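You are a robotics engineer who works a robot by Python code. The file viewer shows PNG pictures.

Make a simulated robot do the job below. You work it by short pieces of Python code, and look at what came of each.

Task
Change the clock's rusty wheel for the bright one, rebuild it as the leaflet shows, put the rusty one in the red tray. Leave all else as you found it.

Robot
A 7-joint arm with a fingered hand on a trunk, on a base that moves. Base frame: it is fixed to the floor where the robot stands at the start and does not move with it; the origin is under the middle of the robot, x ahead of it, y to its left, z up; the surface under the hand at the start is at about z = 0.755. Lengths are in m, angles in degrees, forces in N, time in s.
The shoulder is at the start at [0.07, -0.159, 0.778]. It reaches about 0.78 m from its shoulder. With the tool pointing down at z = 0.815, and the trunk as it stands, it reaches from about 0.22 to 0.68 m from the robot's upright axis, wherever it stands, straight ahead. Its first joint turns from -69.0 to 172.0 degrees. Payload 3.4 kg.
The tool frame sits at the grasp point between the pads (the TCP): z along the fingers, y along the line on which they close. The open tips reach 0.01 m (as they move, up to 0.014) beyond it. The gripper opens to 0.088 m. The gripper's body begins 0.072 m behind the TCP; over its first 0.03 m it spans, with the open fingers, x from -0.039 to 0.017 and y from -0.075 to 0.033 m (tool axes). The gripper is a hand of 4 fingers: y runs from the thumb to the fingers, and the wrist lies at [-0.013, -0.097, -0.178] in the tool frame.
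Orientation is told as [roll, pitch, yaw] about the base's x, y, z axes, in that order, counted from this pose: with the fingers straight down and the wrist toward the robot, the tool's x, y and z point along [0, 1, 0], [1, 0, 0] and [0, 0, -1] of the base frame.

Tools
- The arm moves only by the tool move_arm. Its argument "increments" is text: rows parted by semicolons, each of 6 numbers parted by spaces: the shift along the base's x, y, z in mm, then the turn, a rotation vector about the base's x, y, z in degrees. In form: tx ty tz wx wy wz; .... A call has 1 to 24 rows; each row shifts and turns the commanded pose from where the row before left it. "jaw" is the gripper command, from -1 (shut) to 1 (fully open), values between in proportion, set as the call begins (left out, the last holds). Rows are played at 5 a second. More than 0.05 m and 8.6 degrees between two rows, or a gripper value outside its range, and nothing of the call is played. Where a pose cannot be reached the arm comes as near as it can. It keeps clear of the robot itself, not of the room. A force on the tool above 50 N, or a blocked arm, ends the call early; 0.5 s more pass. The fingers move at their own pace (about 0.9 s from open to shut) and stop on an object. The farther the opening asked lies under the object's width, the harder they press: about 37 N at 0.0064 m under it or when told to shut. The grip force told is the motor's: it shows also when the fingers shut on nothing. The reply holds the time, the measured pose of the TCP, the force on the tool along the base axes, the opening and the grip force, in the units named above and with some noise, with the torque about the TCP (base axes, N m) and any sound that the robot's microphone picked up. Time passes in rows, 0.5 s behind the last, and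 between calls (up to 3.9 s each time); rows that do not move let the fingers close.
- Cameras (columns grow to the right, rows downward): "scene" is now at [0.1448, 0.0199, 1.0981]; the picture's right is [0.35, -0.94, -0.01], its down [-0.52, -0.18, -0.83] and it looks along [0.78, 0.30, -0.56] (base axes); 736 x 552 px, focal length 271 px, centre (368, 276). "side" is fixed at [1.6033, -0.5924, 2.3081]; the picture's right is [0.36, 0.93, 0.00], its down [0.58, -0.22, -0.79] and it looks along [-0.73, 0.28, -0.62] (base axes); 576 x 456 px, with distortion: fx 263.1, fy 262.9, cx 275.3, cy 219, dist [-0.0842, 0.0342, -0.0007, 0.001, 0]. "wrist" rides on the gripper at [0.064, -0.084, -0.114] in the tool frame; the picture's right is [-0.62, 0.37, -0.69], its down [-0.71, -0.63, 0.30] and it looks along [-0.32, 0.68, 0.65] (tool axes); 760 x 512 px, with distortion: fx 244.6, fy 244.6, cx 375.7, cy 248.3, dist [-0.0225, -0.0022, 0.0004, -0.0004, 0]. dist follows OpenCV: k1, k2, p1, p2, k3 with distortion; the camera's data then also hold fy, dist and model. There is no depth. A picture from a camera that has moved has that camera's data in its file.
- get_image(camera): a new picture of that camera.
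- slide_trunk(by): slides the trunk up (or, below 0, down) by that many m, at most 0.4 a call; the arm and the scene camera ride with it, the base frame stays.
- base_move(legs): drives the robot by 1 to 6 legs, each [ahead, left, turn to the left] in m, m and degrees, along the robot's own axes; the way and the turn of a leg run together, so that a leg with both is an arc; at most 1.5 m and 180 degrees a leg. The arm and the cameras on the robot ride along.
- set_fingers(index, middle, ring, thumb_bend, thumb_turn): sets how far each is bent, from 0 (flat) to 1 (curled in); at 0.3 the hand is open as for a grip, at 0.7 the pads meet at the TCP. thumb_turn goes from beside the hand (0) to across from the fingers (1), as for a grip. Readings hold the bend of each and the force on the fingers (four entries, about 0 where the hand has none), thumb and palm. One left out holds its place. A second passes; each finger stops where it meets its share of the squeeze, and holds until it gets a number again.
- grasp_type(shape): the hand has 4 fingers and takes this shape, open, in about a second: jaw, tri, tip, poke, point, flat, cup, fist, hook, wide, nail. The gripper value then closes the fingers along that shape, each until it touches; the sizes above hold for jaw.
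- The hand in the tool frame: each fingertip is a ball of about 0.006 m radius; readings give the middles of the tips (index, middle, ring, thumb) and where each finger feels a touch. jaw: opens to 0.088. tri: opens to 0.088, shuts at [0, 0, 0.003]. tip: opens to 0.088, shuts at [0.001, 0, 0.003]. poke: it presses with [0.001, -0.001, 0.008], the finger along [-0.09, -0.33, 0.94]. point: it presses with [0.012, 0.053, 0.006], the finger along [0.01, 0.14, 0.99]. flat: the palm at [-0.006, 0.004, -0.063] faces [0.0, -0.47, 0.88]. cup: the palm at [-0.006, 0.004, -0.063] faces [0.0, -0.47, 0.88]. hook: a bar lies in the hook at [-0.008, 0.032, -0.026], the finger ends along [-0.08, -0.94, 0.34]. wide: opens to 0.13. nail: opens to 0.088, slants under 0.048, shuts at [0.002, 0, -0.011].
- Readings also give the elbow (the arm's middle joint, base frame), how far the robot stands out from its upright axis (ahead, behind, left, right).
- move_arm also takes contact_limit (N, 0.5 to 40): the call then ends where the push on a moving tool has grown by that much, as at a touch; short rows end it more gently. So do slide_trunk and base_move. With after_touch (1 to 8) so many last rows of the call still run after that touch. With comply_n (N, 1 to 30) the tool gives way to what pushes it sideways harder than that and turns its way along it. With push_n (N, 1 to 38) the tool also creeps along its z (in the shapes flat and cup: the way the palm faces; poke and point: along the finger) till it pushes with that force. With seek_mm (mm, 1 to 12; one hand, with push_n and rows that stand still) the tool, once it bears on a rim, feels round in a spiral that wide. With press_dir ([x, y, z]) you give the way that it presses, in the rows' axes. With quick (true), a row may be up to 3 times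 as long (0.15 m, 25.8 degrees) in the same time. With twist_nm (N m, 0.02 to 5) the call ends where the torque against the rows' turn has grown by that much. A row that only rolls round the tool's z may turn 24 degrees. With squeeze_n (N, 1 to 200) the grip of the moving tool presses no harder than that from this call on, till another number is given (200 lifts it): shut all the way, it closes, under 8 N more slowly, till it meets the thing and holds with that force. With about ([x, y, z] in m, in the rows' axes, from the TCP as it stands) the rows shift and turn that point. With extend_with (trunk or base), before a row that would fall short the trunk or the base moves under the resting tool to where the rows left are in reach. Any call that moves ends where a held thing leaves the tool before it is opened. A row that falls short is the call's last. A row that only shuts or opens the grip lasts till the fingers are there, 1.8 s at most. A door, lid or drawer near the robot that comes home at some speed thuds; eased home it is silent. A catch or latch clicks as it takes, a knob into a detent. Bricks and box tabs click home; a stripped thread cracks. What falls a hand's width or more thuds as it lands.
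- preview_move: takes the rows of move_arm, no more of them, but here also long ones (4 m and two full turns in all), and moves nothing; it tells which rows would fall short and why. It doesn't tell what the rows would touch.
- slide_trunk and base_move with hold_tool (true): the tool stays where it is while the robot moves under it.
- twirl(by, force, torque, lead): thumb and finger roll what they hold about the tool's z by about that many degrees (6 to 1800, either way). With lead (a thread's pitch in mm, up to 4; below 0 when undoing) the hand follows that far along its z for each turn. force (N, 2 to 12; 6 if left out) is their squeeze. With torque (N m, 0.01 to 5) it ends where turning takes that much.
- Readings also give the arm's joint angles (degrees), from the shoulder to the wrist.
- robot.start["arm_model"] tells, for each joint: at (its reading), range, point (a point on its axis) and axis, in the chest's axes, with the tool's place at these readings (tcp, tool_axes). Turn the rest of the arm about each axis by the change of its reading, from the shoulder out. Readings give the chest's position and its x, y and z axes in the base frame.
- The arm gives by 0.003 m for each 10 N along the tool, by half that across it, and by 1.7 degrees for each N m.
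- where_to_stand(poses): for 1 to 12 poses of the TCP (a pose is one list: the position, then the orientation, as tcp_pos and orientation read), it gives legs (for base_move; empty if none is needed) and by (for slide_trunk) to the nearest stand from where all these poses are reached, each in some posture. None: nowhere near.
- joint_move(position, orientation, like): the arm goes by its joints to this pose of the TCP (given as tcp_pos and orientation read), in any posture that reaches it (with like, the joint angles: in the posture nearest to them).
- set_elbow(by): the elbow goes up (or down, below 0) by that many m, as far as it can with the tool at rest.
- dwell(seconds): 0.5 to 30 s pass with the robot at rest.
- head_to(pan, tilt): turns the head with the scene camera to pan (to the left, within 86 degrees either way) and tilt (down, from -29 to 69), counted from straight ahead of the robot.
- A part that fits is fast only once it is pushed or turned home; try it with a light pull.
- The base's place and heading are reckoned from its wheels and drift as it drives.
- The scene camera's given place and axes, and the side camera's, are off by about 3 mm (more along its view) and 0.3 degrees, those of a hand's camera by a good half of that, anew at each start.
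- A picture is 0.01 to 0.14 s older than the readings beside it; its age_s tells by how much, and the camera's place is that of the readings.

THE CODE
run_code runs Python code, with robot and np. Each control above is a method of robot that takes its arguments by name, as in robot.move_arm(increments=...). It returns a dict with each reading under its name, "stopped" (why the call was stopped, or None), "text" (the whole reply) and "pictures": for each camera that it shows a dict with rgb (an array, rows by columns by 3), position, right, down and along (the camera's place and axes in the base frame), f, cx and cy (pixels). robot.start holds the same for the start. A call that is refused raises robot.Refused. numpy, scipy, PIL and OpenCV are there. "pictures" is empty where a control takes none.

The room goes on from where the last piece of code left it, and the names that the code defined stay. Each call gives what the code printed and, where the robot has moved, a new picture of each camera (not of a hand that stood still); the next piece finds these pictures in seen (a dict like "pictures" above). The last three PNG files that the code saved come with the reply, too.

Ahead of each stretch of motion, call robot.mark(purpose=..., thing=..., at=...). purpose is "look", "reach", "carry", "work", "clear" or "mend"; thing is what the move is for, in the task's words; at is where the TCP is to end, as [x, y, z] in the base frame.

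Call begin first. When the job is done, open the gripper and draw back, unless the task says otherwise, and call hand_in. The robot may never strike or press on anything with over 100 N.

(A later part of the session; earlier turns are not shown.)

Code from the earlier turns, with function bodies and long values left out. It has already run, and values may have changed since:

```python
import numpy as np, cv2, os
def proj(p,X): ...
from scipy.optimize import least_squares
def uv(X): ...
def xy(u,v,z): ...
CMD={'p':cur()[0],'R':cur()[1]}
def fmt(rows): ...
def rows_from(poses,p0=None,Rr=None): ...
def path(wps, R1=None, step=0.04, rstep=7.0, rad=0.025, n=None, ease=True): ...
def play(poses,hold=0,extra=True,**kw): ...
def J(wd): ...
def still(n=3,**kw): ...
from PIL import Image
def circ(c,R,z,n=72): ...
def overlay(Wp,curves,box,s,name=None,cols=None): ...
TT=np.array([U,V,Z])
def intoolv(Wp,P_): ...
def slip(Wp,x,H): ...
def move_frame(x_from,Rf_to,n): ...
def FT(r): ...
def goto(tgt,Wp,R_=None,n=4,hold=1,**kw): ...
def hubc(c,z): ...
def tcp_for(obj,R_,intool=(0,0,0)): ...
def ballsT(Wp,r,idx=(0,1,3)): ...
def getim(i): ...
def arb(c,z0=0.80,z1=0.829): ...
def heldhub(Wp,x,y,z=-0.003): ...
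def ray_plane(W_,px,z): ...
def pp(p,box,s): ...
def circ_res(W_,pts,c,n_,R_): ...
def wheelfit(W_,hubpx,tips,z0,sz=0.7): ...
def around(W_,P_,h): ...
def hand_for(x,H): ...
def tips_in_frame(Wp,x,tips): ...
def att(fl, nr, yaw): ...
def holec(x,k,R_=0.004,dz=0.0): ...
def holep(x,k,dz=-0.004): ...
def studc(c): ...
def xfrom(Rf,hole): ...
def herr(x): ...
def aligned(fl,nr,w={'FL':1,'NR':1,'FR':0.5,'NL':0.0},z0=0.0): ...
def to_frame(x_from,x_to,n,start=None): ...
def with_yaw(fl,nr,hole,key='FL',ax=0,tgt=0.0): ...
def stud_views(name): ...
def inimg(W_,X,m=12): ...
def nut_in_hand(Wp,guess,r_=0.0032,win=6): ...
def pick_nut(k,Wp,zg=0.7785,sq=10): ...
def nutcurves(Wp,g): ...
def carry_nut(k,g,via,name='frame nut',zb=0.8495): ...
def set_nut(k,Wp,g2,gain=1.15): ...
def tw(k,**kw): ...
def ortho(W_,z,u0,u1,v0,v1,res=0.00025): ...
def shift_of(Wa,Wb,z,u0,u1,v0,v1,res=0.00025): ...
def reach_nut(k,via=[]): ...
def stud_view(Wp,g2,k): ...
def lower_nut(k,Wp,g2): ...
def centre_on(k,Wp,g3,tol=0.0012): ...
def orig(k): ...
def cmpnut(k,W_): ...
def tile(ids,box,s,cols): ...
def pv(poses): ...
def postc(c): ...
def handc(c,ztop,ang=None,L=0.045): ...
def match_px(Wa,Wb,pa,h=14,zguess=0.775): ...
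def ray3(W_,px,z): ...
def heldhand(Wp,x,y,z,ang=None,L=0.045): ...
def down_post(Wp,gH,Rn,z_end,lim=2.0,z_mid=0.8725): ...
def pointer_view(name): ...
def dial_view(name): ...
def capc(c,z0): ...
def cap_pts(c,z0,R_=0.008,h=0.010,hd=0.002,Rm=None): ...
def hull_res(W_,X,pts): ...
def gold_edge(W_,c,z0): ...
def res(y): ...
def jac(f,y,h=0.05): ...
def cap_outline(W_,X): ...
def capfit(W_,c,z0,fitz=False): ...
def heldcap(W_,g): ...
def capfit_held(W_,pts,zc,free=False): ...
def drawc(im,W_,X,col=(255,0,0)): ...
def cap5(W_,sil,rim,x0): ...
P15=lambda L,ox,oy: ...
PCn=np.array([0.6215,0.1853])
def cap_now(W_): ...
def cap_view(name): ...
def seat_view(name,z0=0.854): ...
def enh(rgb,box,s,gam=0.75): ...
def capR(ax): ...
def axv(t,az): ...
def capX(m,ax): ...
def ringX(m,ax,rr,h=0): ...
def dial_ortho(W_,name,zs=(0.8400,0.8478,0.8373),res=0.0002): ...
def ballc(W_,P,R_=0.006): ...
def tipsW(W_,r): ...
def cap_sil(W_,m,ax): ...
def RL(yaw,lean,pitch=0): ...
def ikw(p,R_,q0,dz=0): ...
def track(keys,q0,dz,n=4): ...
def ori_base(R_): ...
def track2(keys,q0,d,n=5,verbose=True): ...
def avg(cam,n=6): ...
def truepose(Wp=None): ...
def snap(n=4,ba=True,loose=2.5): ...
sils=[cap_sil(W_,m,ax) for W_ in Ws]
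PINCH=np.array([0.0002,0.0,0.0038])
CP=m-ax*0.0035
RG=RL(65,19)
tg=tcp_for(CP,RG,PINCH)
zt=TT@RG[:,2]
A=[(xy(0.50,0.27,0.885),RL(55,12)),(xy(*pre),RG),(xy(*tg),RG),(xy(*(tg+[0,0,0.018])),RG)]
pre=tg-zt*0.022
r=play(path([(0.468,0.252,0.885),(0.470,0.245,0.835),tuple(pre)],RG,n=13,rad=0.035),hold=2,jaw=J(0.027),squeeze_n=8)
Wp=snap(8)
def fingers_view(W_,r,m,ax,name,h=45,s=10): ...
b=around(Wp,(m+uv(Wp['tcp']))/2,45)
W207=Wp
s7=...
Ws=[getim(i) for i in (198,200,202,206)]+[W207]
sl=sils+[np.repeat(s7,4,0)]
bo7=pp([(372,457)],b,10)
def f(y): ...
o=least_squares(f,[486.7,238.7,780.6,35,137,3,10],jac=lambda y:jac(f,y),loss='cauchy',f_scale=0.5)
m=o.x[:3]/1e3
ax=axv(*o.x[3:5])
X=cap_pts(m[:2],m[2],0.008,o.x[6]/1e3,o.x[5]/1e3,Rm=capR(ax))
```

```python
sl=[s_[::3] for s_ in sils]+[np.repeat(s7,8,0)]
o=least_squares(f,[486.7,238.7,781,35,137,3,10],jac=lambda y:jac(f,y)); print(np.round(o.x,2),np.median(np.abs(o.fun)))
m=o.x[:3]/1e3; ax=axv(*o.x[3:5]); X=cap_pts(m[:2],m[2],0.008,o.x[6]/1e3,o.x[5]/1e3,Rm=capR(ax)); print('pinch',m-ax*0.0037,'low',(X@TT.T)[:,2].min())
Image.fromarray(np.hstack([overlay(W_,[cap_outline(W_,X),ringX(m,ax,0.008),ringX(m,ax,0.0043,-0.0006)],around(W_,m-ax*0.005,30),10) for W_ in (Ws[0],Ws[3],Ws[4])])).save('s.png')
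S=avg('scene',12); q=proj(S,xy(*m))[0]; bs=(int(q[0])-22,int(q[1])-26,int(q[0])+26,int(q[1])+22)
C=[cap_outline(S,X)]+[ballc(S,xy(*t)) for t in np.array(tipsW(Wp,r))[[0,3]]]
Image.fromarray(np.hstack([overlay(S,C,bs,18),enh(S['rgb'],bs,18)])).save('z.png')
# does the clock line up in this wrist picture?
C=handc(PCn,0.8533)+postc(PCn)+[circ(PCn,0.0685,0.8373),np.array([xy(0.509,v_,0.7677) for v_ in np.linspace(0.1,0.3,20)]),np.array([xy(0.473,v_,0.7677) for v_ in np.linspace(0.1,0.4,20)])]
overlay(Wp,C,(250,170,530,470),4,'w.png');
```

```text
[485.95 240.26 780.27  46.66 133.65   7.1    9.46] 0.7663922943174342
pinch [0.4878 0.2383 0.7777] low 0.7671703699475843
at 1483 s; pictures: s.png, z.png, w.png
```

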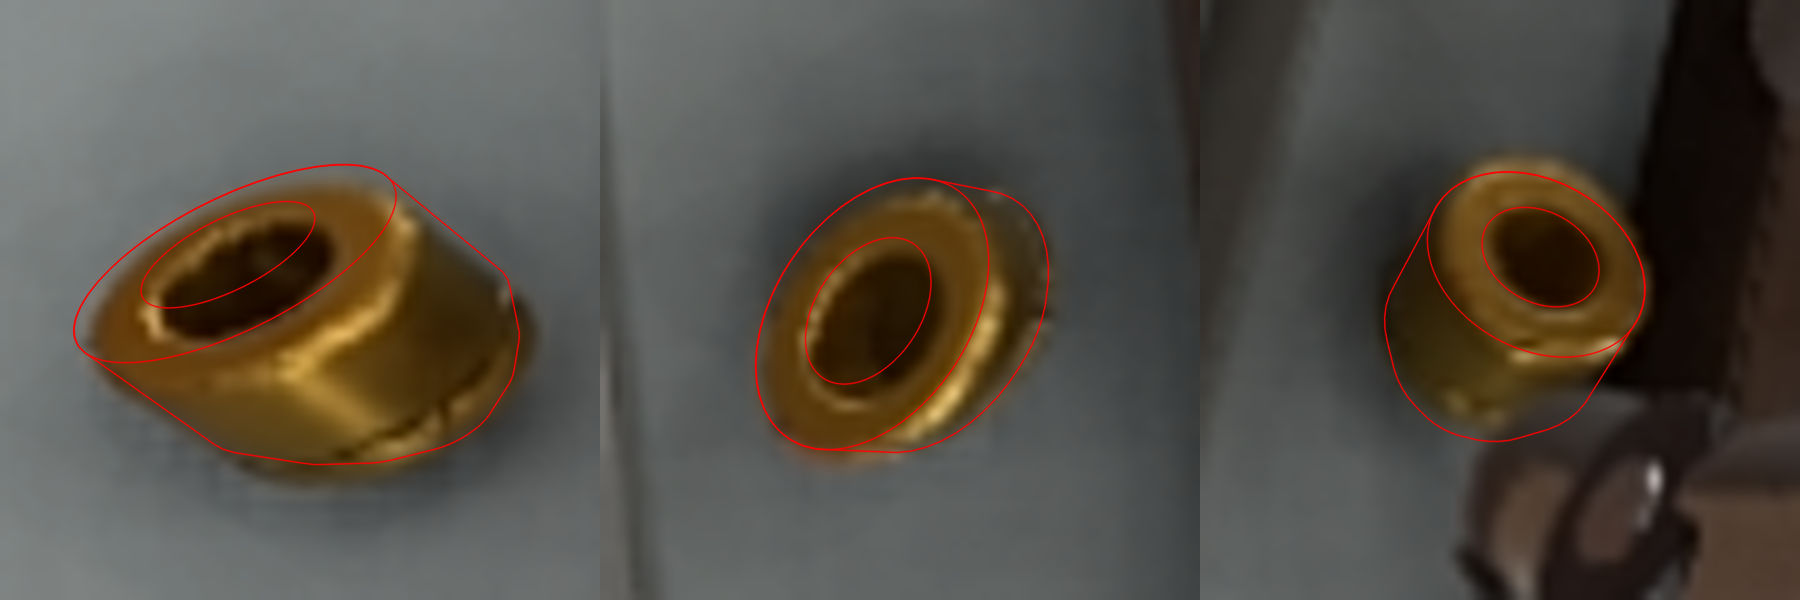

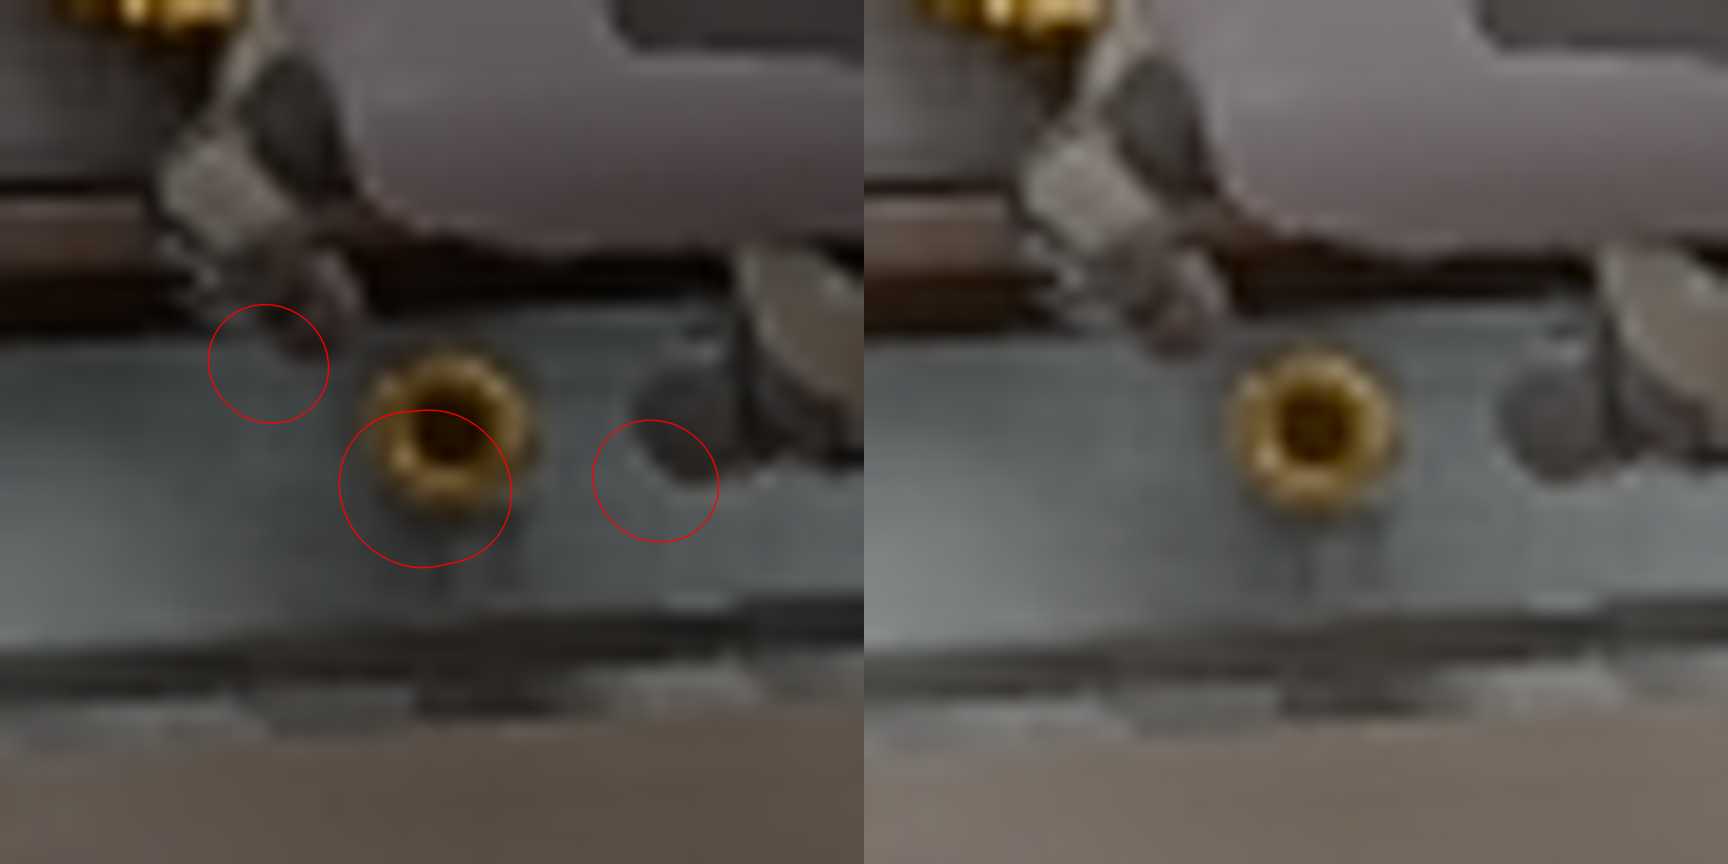

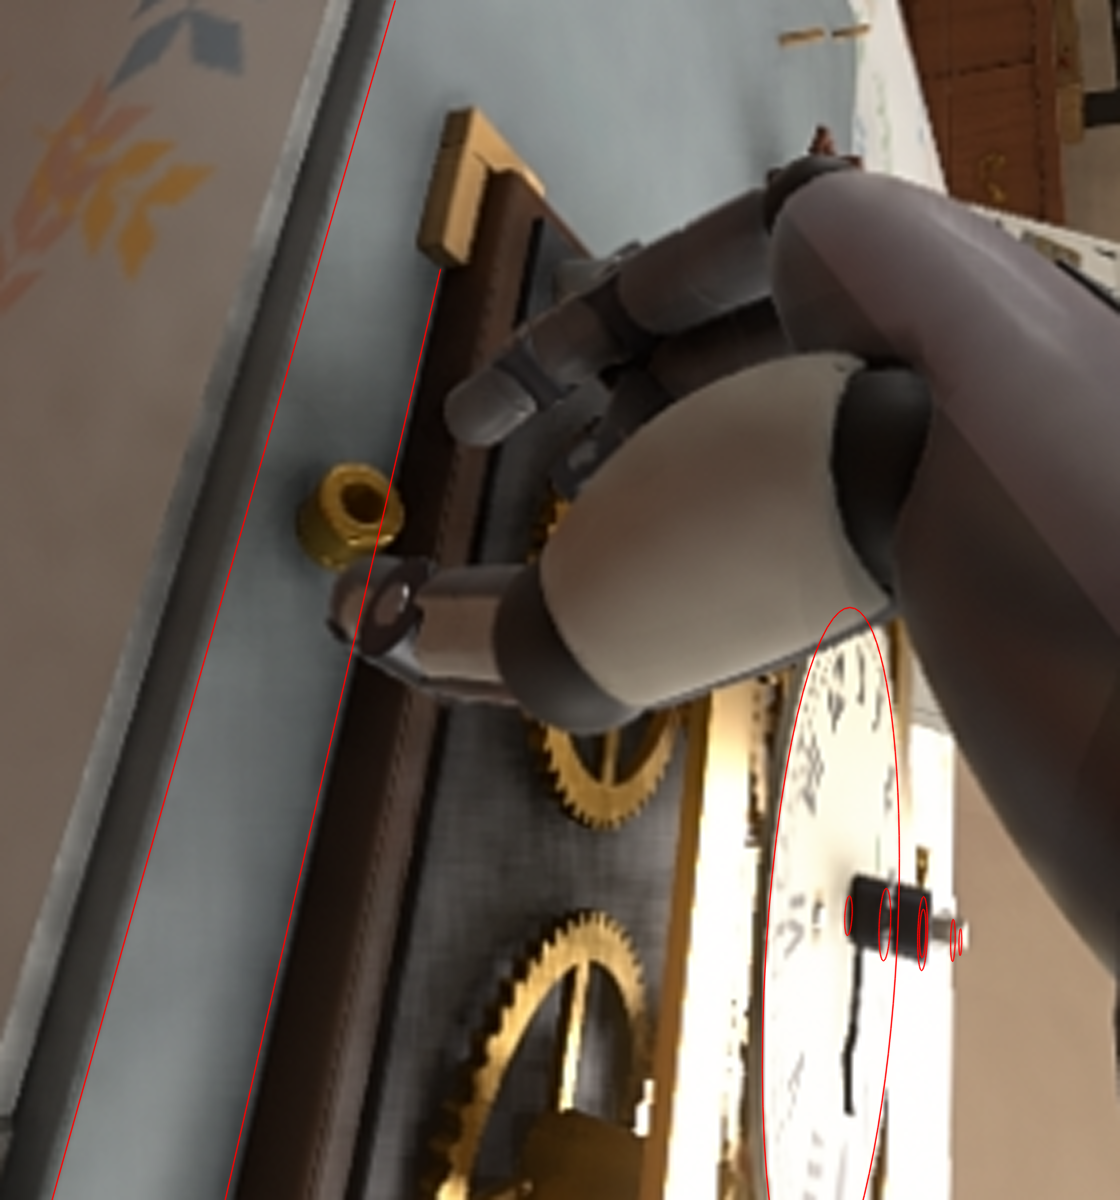

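```python
ax=axv(34,139); dS=np.array([38,-57])/18
cS=pp([(450,429)],bs,18)[0]-dS
def f(y):
    X=cap_pts(y[:2]/1e3,y[2]/1e3,0.008,0.0098,0.004,Rm=capR(ax))
    return np.r_[hull_res(W207,X,s7),(proj(W207,xy(*(y/1e3+ax*0.0006)))-bo7).ravel(),3*(proj(S,xy(*(y/1e3-ax*0.001)))[0]-cS)]
o=least_squares(f,[486.7,239.7,781],jac=lambda y:jac(f,y)); print(np.round(o.x,2),np.round(o.fun,1))
m7=o.x/1e3; CP=m7-ax*0.0037; print('pinch',CP,'in tool',intoolv(Wp,CP)*1000)
fingers_view(Wp,r,m7,ax,'z.png')
```

```text
[486.36 240.33 780.71] [-0.1 -0.1  0.   0.7  0.3  0.3  0.3  0.4  0.4  0.3  0.8  0.9  0.3 -0.2  0.1  0.5 -0.2]
pinch [0.4879 0.239  0.7776] in tool [ 1.0678  0.7097 25.5233]
at 1483 s; pictures: z.png
```

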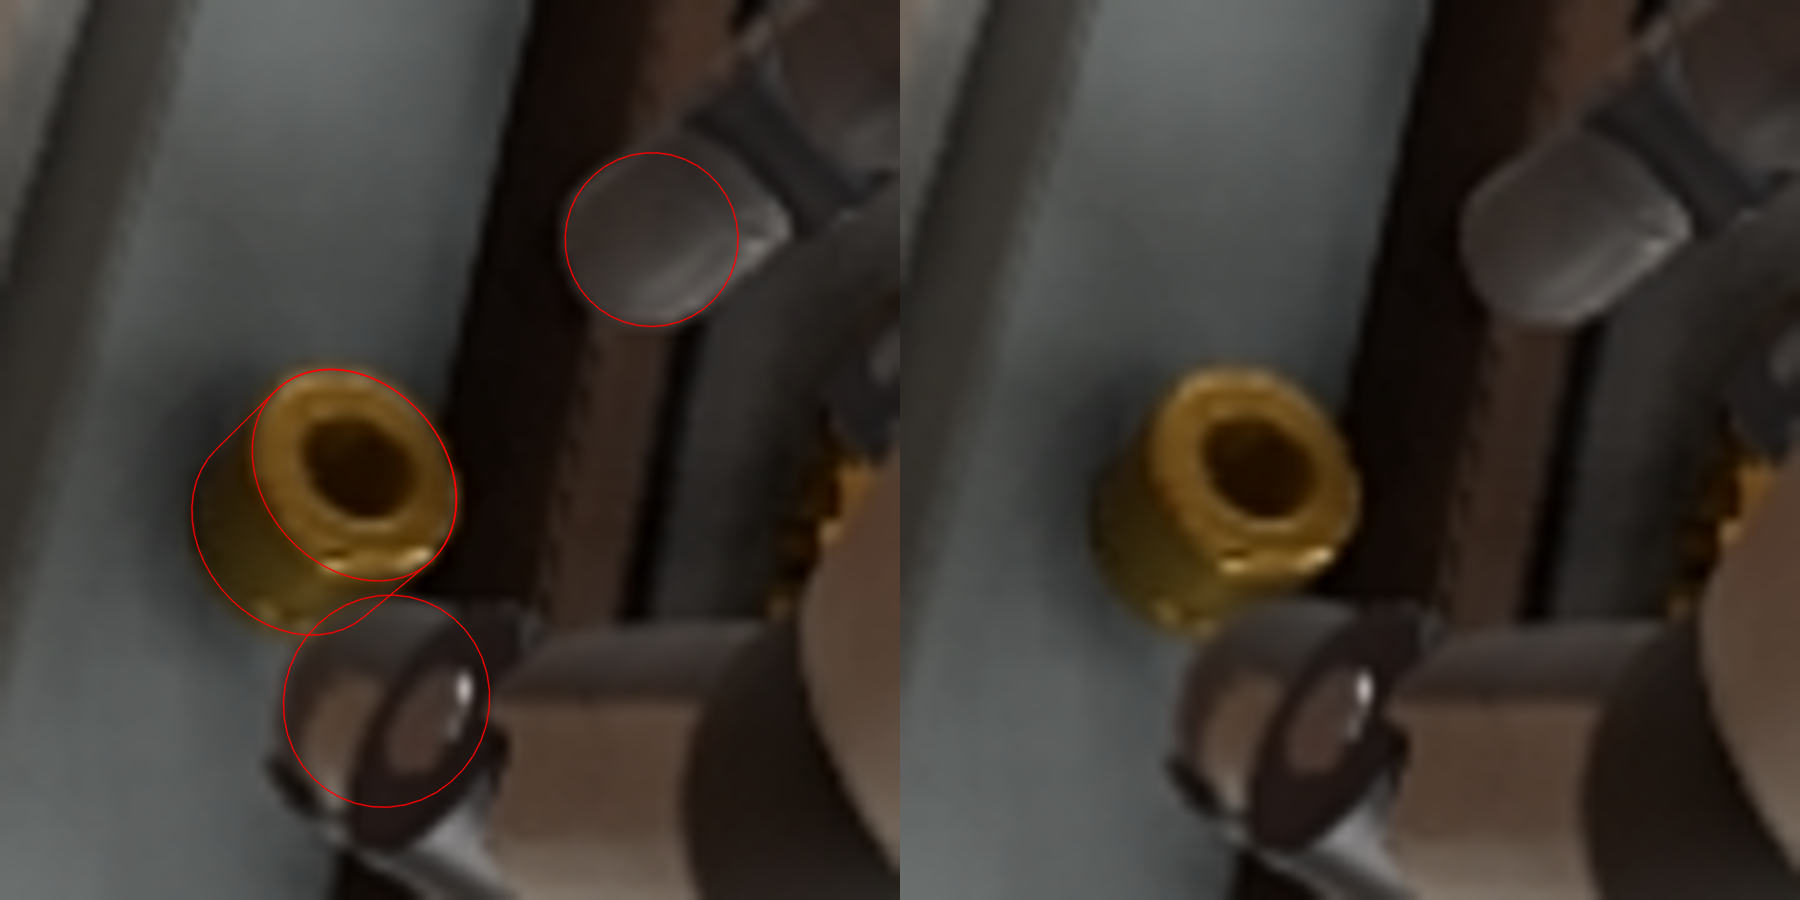

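```python
d=Wp['Rt']@np.array([0,0.0008,0.022]); c=uv(CMD['p'])
r=play(path([tuple(c+TT@d)],n=6),hold=1,extra=False,contact_limit=2.5); FT(r)
Wp=snap(8)
def cap_rel(W_,r,ax,m0,name,h=36):
    """overlay of fingertips and cap for wrist and head pictures"""
    X=cap_pts(m0[:2],m0[2],0.008,0.0098,0.004,Rm=capR(ax)); T_=np.array(tipsW(W_,r))[[0,3]]
    b=around(W_,(m0+uv(W_['tcp']))/2,h); S=avg('scene',10); q=proj(S,xy(*m0))[0]+dS; bs=(int(q[0])-24,int(q[1])-24,int(q[0])+24,int(q[1])+24)
    S2=dict(S); S2['cx']=S['cx']+dS[0]; S2['cy']=S['cy']+dS[1]
    a=overlay(W_,[cap_outline(W_,X),ringX(m0,ax,0.008)]+[ballc(W_,xy(*t)) for t in T_],b,12)
    c_=overlay(S2,[cap_outline(S,X)]+[ballc(S,xy(*t)) for t in T_],bs,18)
    Image.fromarray(np.hstack([a,c_])).save(name); return b,bs,S2
b,bs,S2=cap_rel(Wp,r,ax,m7,'z.png'); print(b,bs,intoolv(Wp,CP)*1000)
```

```text
t 1484.5 uvz [0.4873 0.2397 0.7812] ori [-19.08  -0.1   64.97] F [ 0.32 -0.31  0.5 ] T [ 0.022 -0.003  0.04 ] w 0.0259 gf 0.0 stop None
   F uvz [ 0.32 -0.31  0.5 ] T uvz [ 0.022 -0.003  0.04 ] w 0.0259 ff [0.0, 0.0, 0.0, 0.0, 0.0, 0.0] tips [[-0.0003, 0.0183, 0.0028], [0.0002, -0.0207, 0.0032]] touch None None
snap 208 tcp [0.4873 0.2402 0.7808] ori [-19.08  -0.07  64.94] -cmd [-1.   2.8  0.9] eps [ 0.   0.5 -0.4] n 564
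(325, 256, 397, 328) (428, 316, 476, 364) [-0.0289 -0.8684  3.3448]
at 1485 s; pictures: scene, wrist, side, z.png
```

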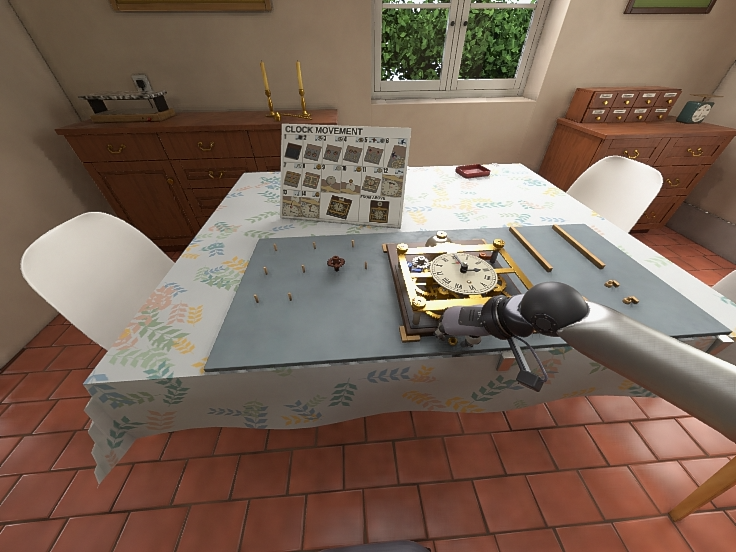

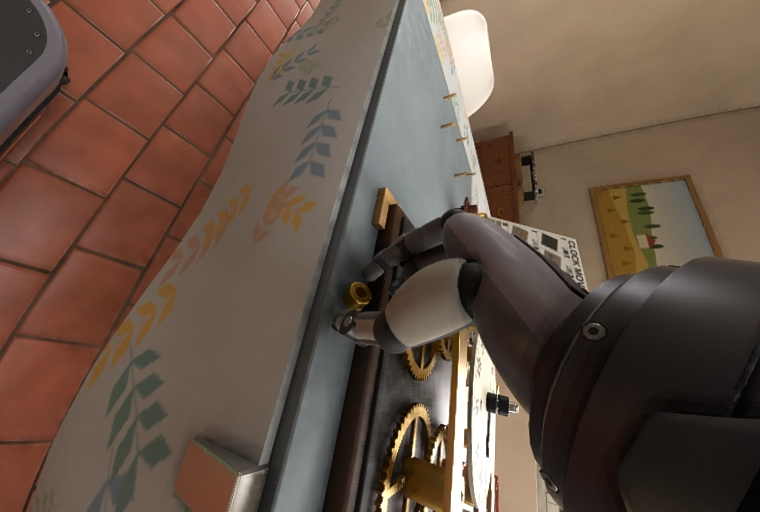

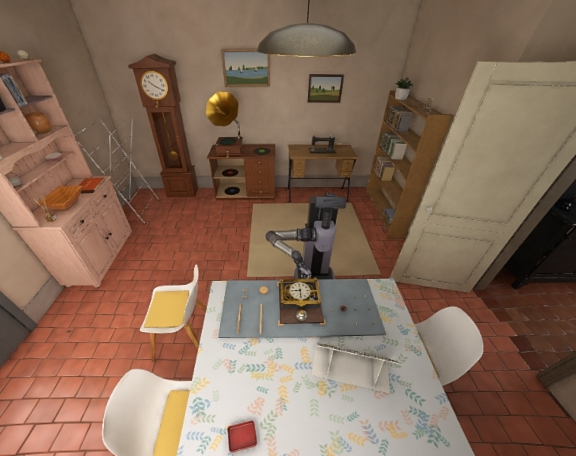

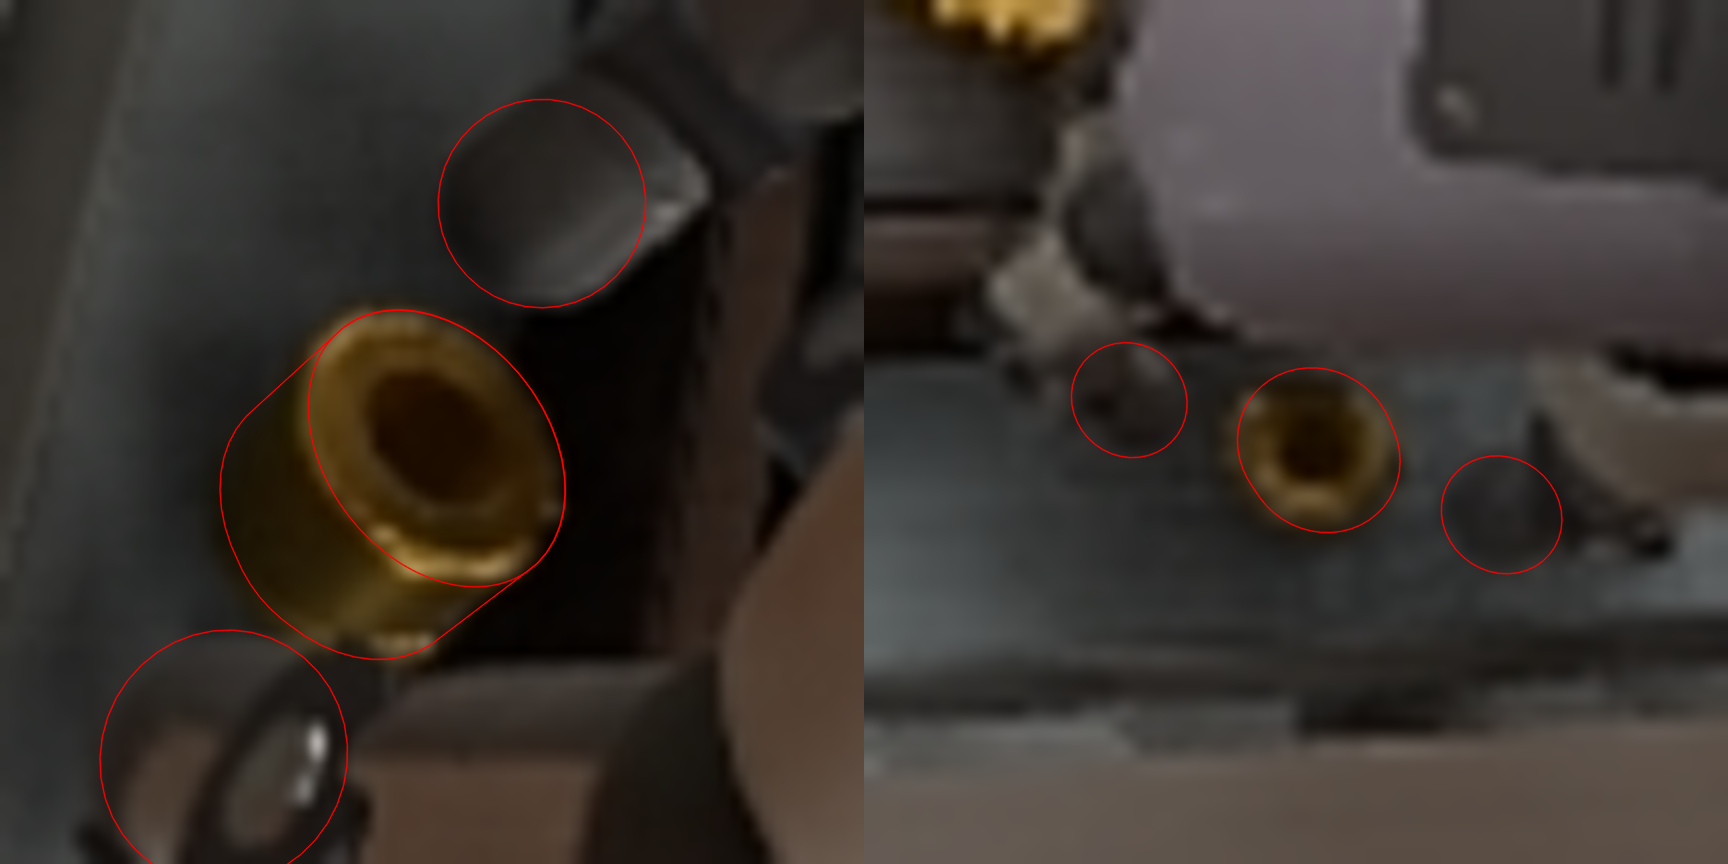

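```python
r=still(5,extra=False,jaw=-1,squeeze_n=3); FT(r)
Wp=snap(8)
b,bs,S2=cap_rel(Wp,r,ax,m7,'z.png')
```

```text
t 1486.1 uvz [0.4873 0.2396 0.781 ] ori [-19.09  -0.1   64.97] F [-0.97 -0.24 -0.7 ] T [-0.015 -0.016  0.02 ] w 0.0076 gf 2.9 stop None
   > mean force: [-0.06, 0.13, -0.1]
   > touch: [[-0.0006, 0.0076, 0.0032], -, -, [-0.0024, -0.0077, 0.0031]]
   F uvz [-0.1  0.1 -0.1] T uvz [-0.015 -0.016  0.02 ] w 0.0076 ff [3.6, 0.0, 0.1, 0.0, 3.7, 0.0] tips [[0.0014, 0.011, 0.0036], [0.0, -0.0122, 0.0035]] touch [[-0.0006, 0.0076, 0.0032], None, None, [-0.0024, -0.0077, 0.0031]] None
snap 209 tcp [0.4874 0.2401 0.78  ] ori [-19.12  -0.08  64.93] -cmd [-0.9  2.7  0.1] eps [ 0.1  0.5 -1. ] n 901
at 1486 s; pictures: scene, wrist, side, z.png
```

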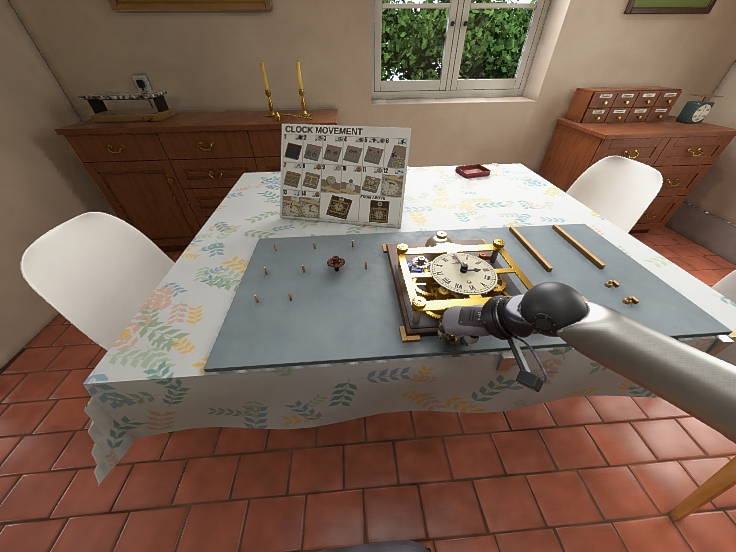

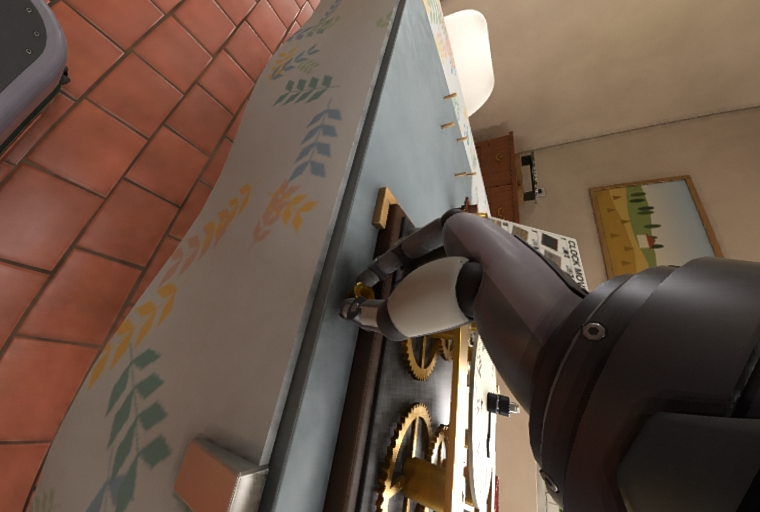

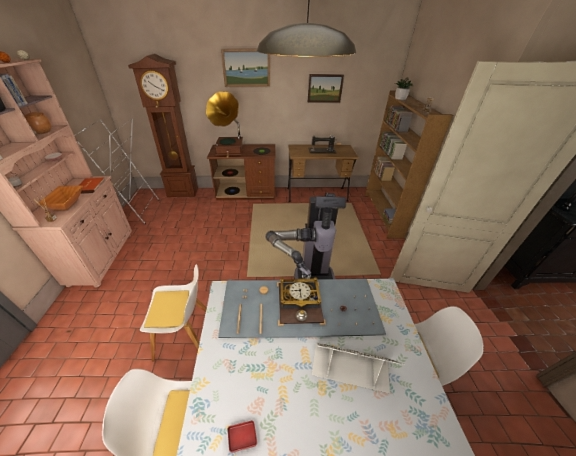

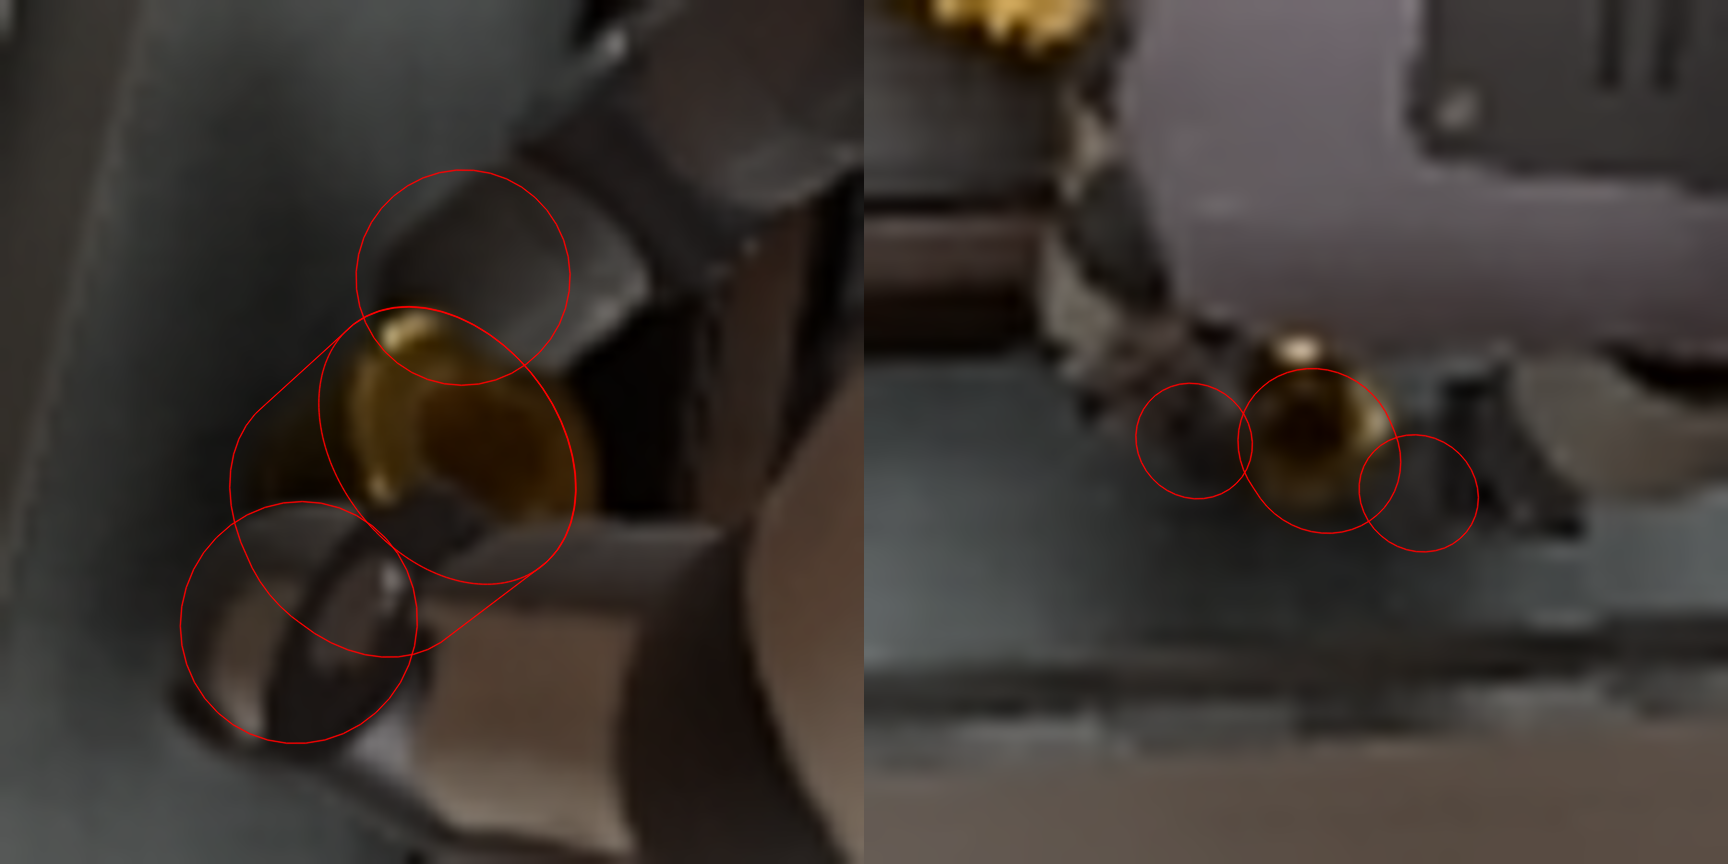

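```python
c=uv(CMD['p'])
r=play(path([tuple(c+[0,0,0.003])],n=2),hold=3,extra=False); FT(r)
Wp=snap(8)
mh=m7+[0,0,0.003]
b,bs,S2=cap_rel(Wp,r,ax,mh,'z.png')
Image.fromarray(enh(Wp['rgb'],b,12,0.5)).save('w.png')
```

```text
t 1487.2 uvz [0.4887 0.2394 0.784 ] ori [-19.15  -0.03  64.99] F [-0.38  1.35  1.  ] T [-0.01   0.028 -0.01 ] w 0.0077 gf 3.3 stop None
   > mean force: [0.05, 0.05, 0.06]
   > touch: [[-0.0012, 0.0078, 0.0028], -, -, [-0.0019, -0.0073, 0.0032]]
   F uvz [0.03 0.06 0.06] T uvz [-0.01   0.028 -0.01 ] w 0.0077 ff [4.0, 0.0, 0.0, 0.1, 4.0, 0.0] tips [[0.0014, 0.011, 0.0036], [0.0006, -0.0121, 0.0032]] touch [[-0.0012, 0.0078, 0.0028], None, None, [-0.0019, -0.0073, 0.0032]] None
snap 210 tcp [0.4881 0.2403 0.7838] ori [-19.11  -0.08  64.94] -cmd [-0.2  2.9  0.9] eps [-0.7  0.9 -0.2] n 1098
at 1487 s; pictures: scene, wrist, side, z.png, w.png
```

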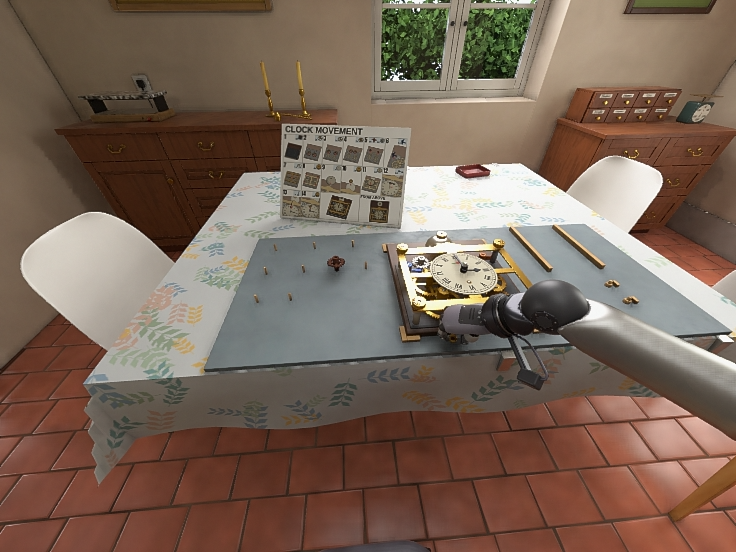

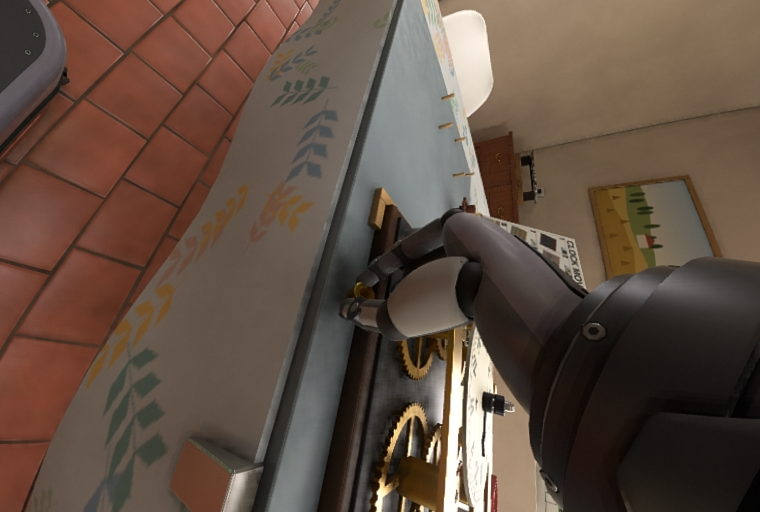

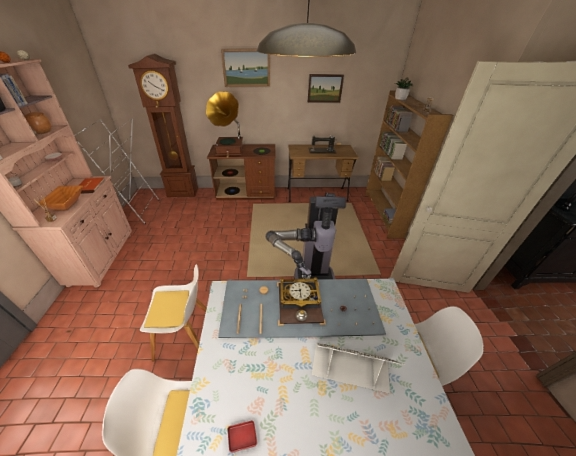

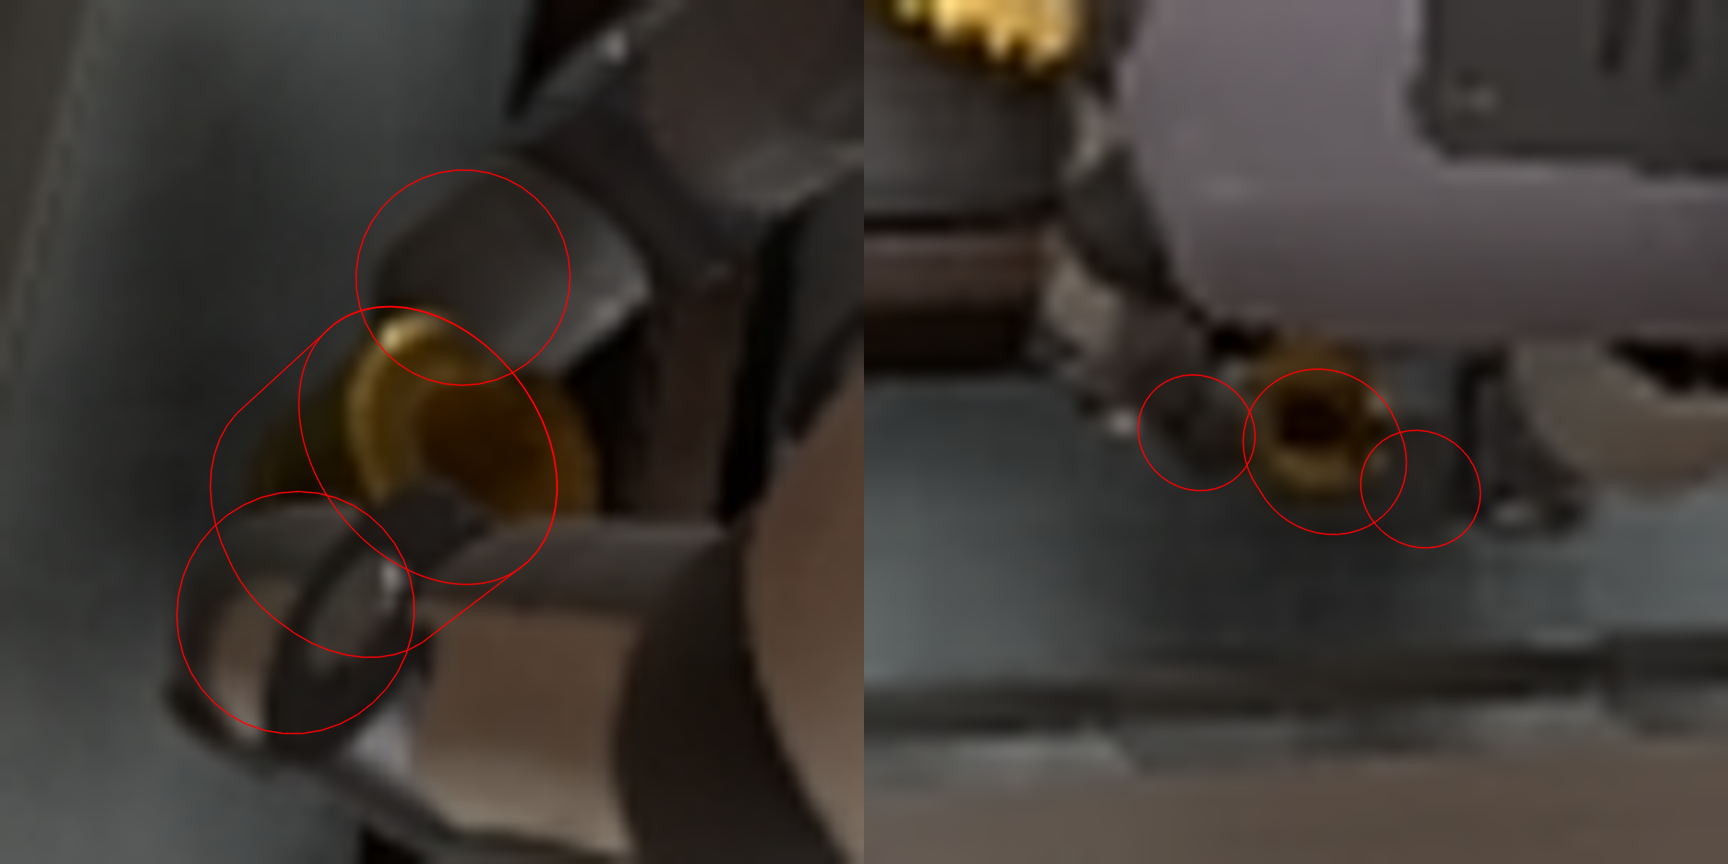

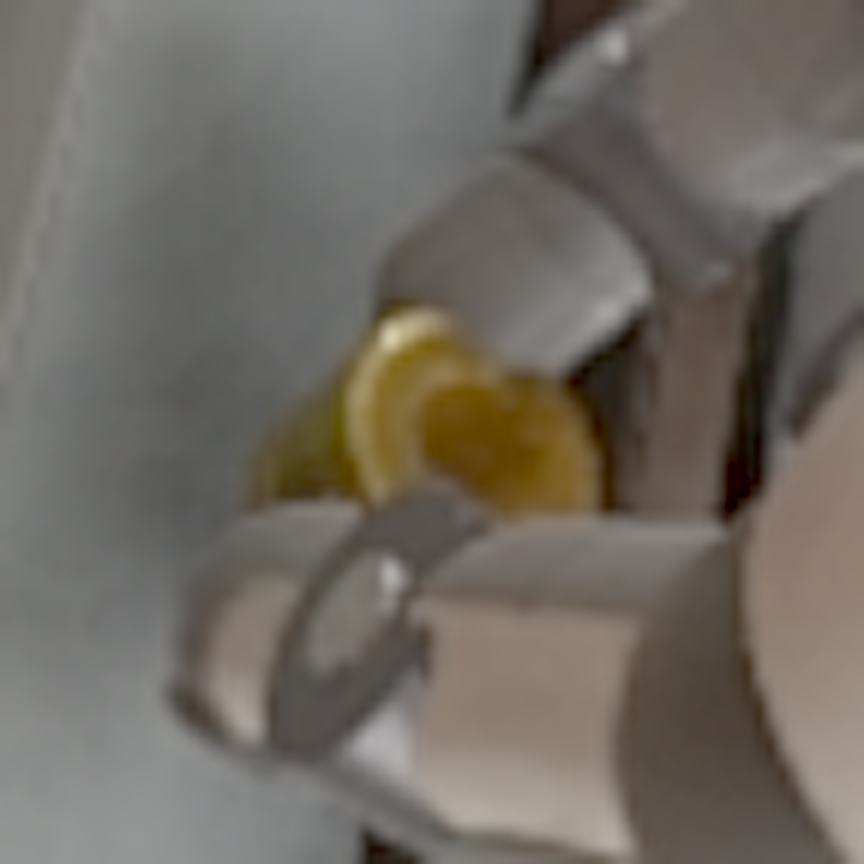

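```python
rim=pp([(345,420),(352,370),(378,325),(410,308),(568,385),(595,440),(603,490)],b,12)
back=pp([(250,485),(265,440),(310,385)],b,12); bor=pp([(417,430),(432,398),(470,385),(425,468)],b,12)
def tool2t(W_,p): return uv(W_['tcp']+W_['Rt']@np.array(p))
def f(y):
    at=np.array([np.sin(np.radians(y[3])),np.sin(np.radians(y[4])),-np.cos(np.radians(y[3]))]); at/=np.linalg.norm(at)
    mt=y[:3]/1e3; a3=TT@Wp['Rt']@at; m3=tool2t(Wp,mt); X=cap_pts(m3[:2],m3[2],0.008,0.0098,0.004,Rm=capR(a3))
    s=(0.003-mt[2])/at[2]; pc=mt+at*s
    return np.r_[hull_res(Wp,X,np.r_[rim[2:],back]),hull_res(Wp,ringX(m3,a3,0.008),rim[:2]),0.5*hull_res(Wp,ringX(m3,a3,0.0043,-0.0006),bor),(pc[1]-0.0008)*1e3,y[4]*0.05,(y[3]-13)*0.01]
o=least_squares(f,[0,0.5,0,13,0],jac=lambda y:jac(f,y)); print(np.round(o.x,2),np.round(o.fun,1))
y=o.x; at=np.array([np.sin(np.radians(y[3])),np.sin(np.radians(y[4])),-np.cos(np.radians(y[3]))]); at/=np.linalg.norm(at); mt=y[:3]/1e3
a3=TT@Wp['Rt']@at; m3=tool2t(Wp,mt)
b,bs,S2=cap_rel(Wp,r,a3,m3,'z.png')
```

```text
[-0.81  0.93 -0.76 12.34  4.56] [ 0.3  0.3  0.   0.1  0.3  0.6 -0.  -0.1  0.   0.  -0.2 -0.6 -0.8 -0.  -0.2  0.2 -0. ]
at 1487 s; pictures: z.png
```

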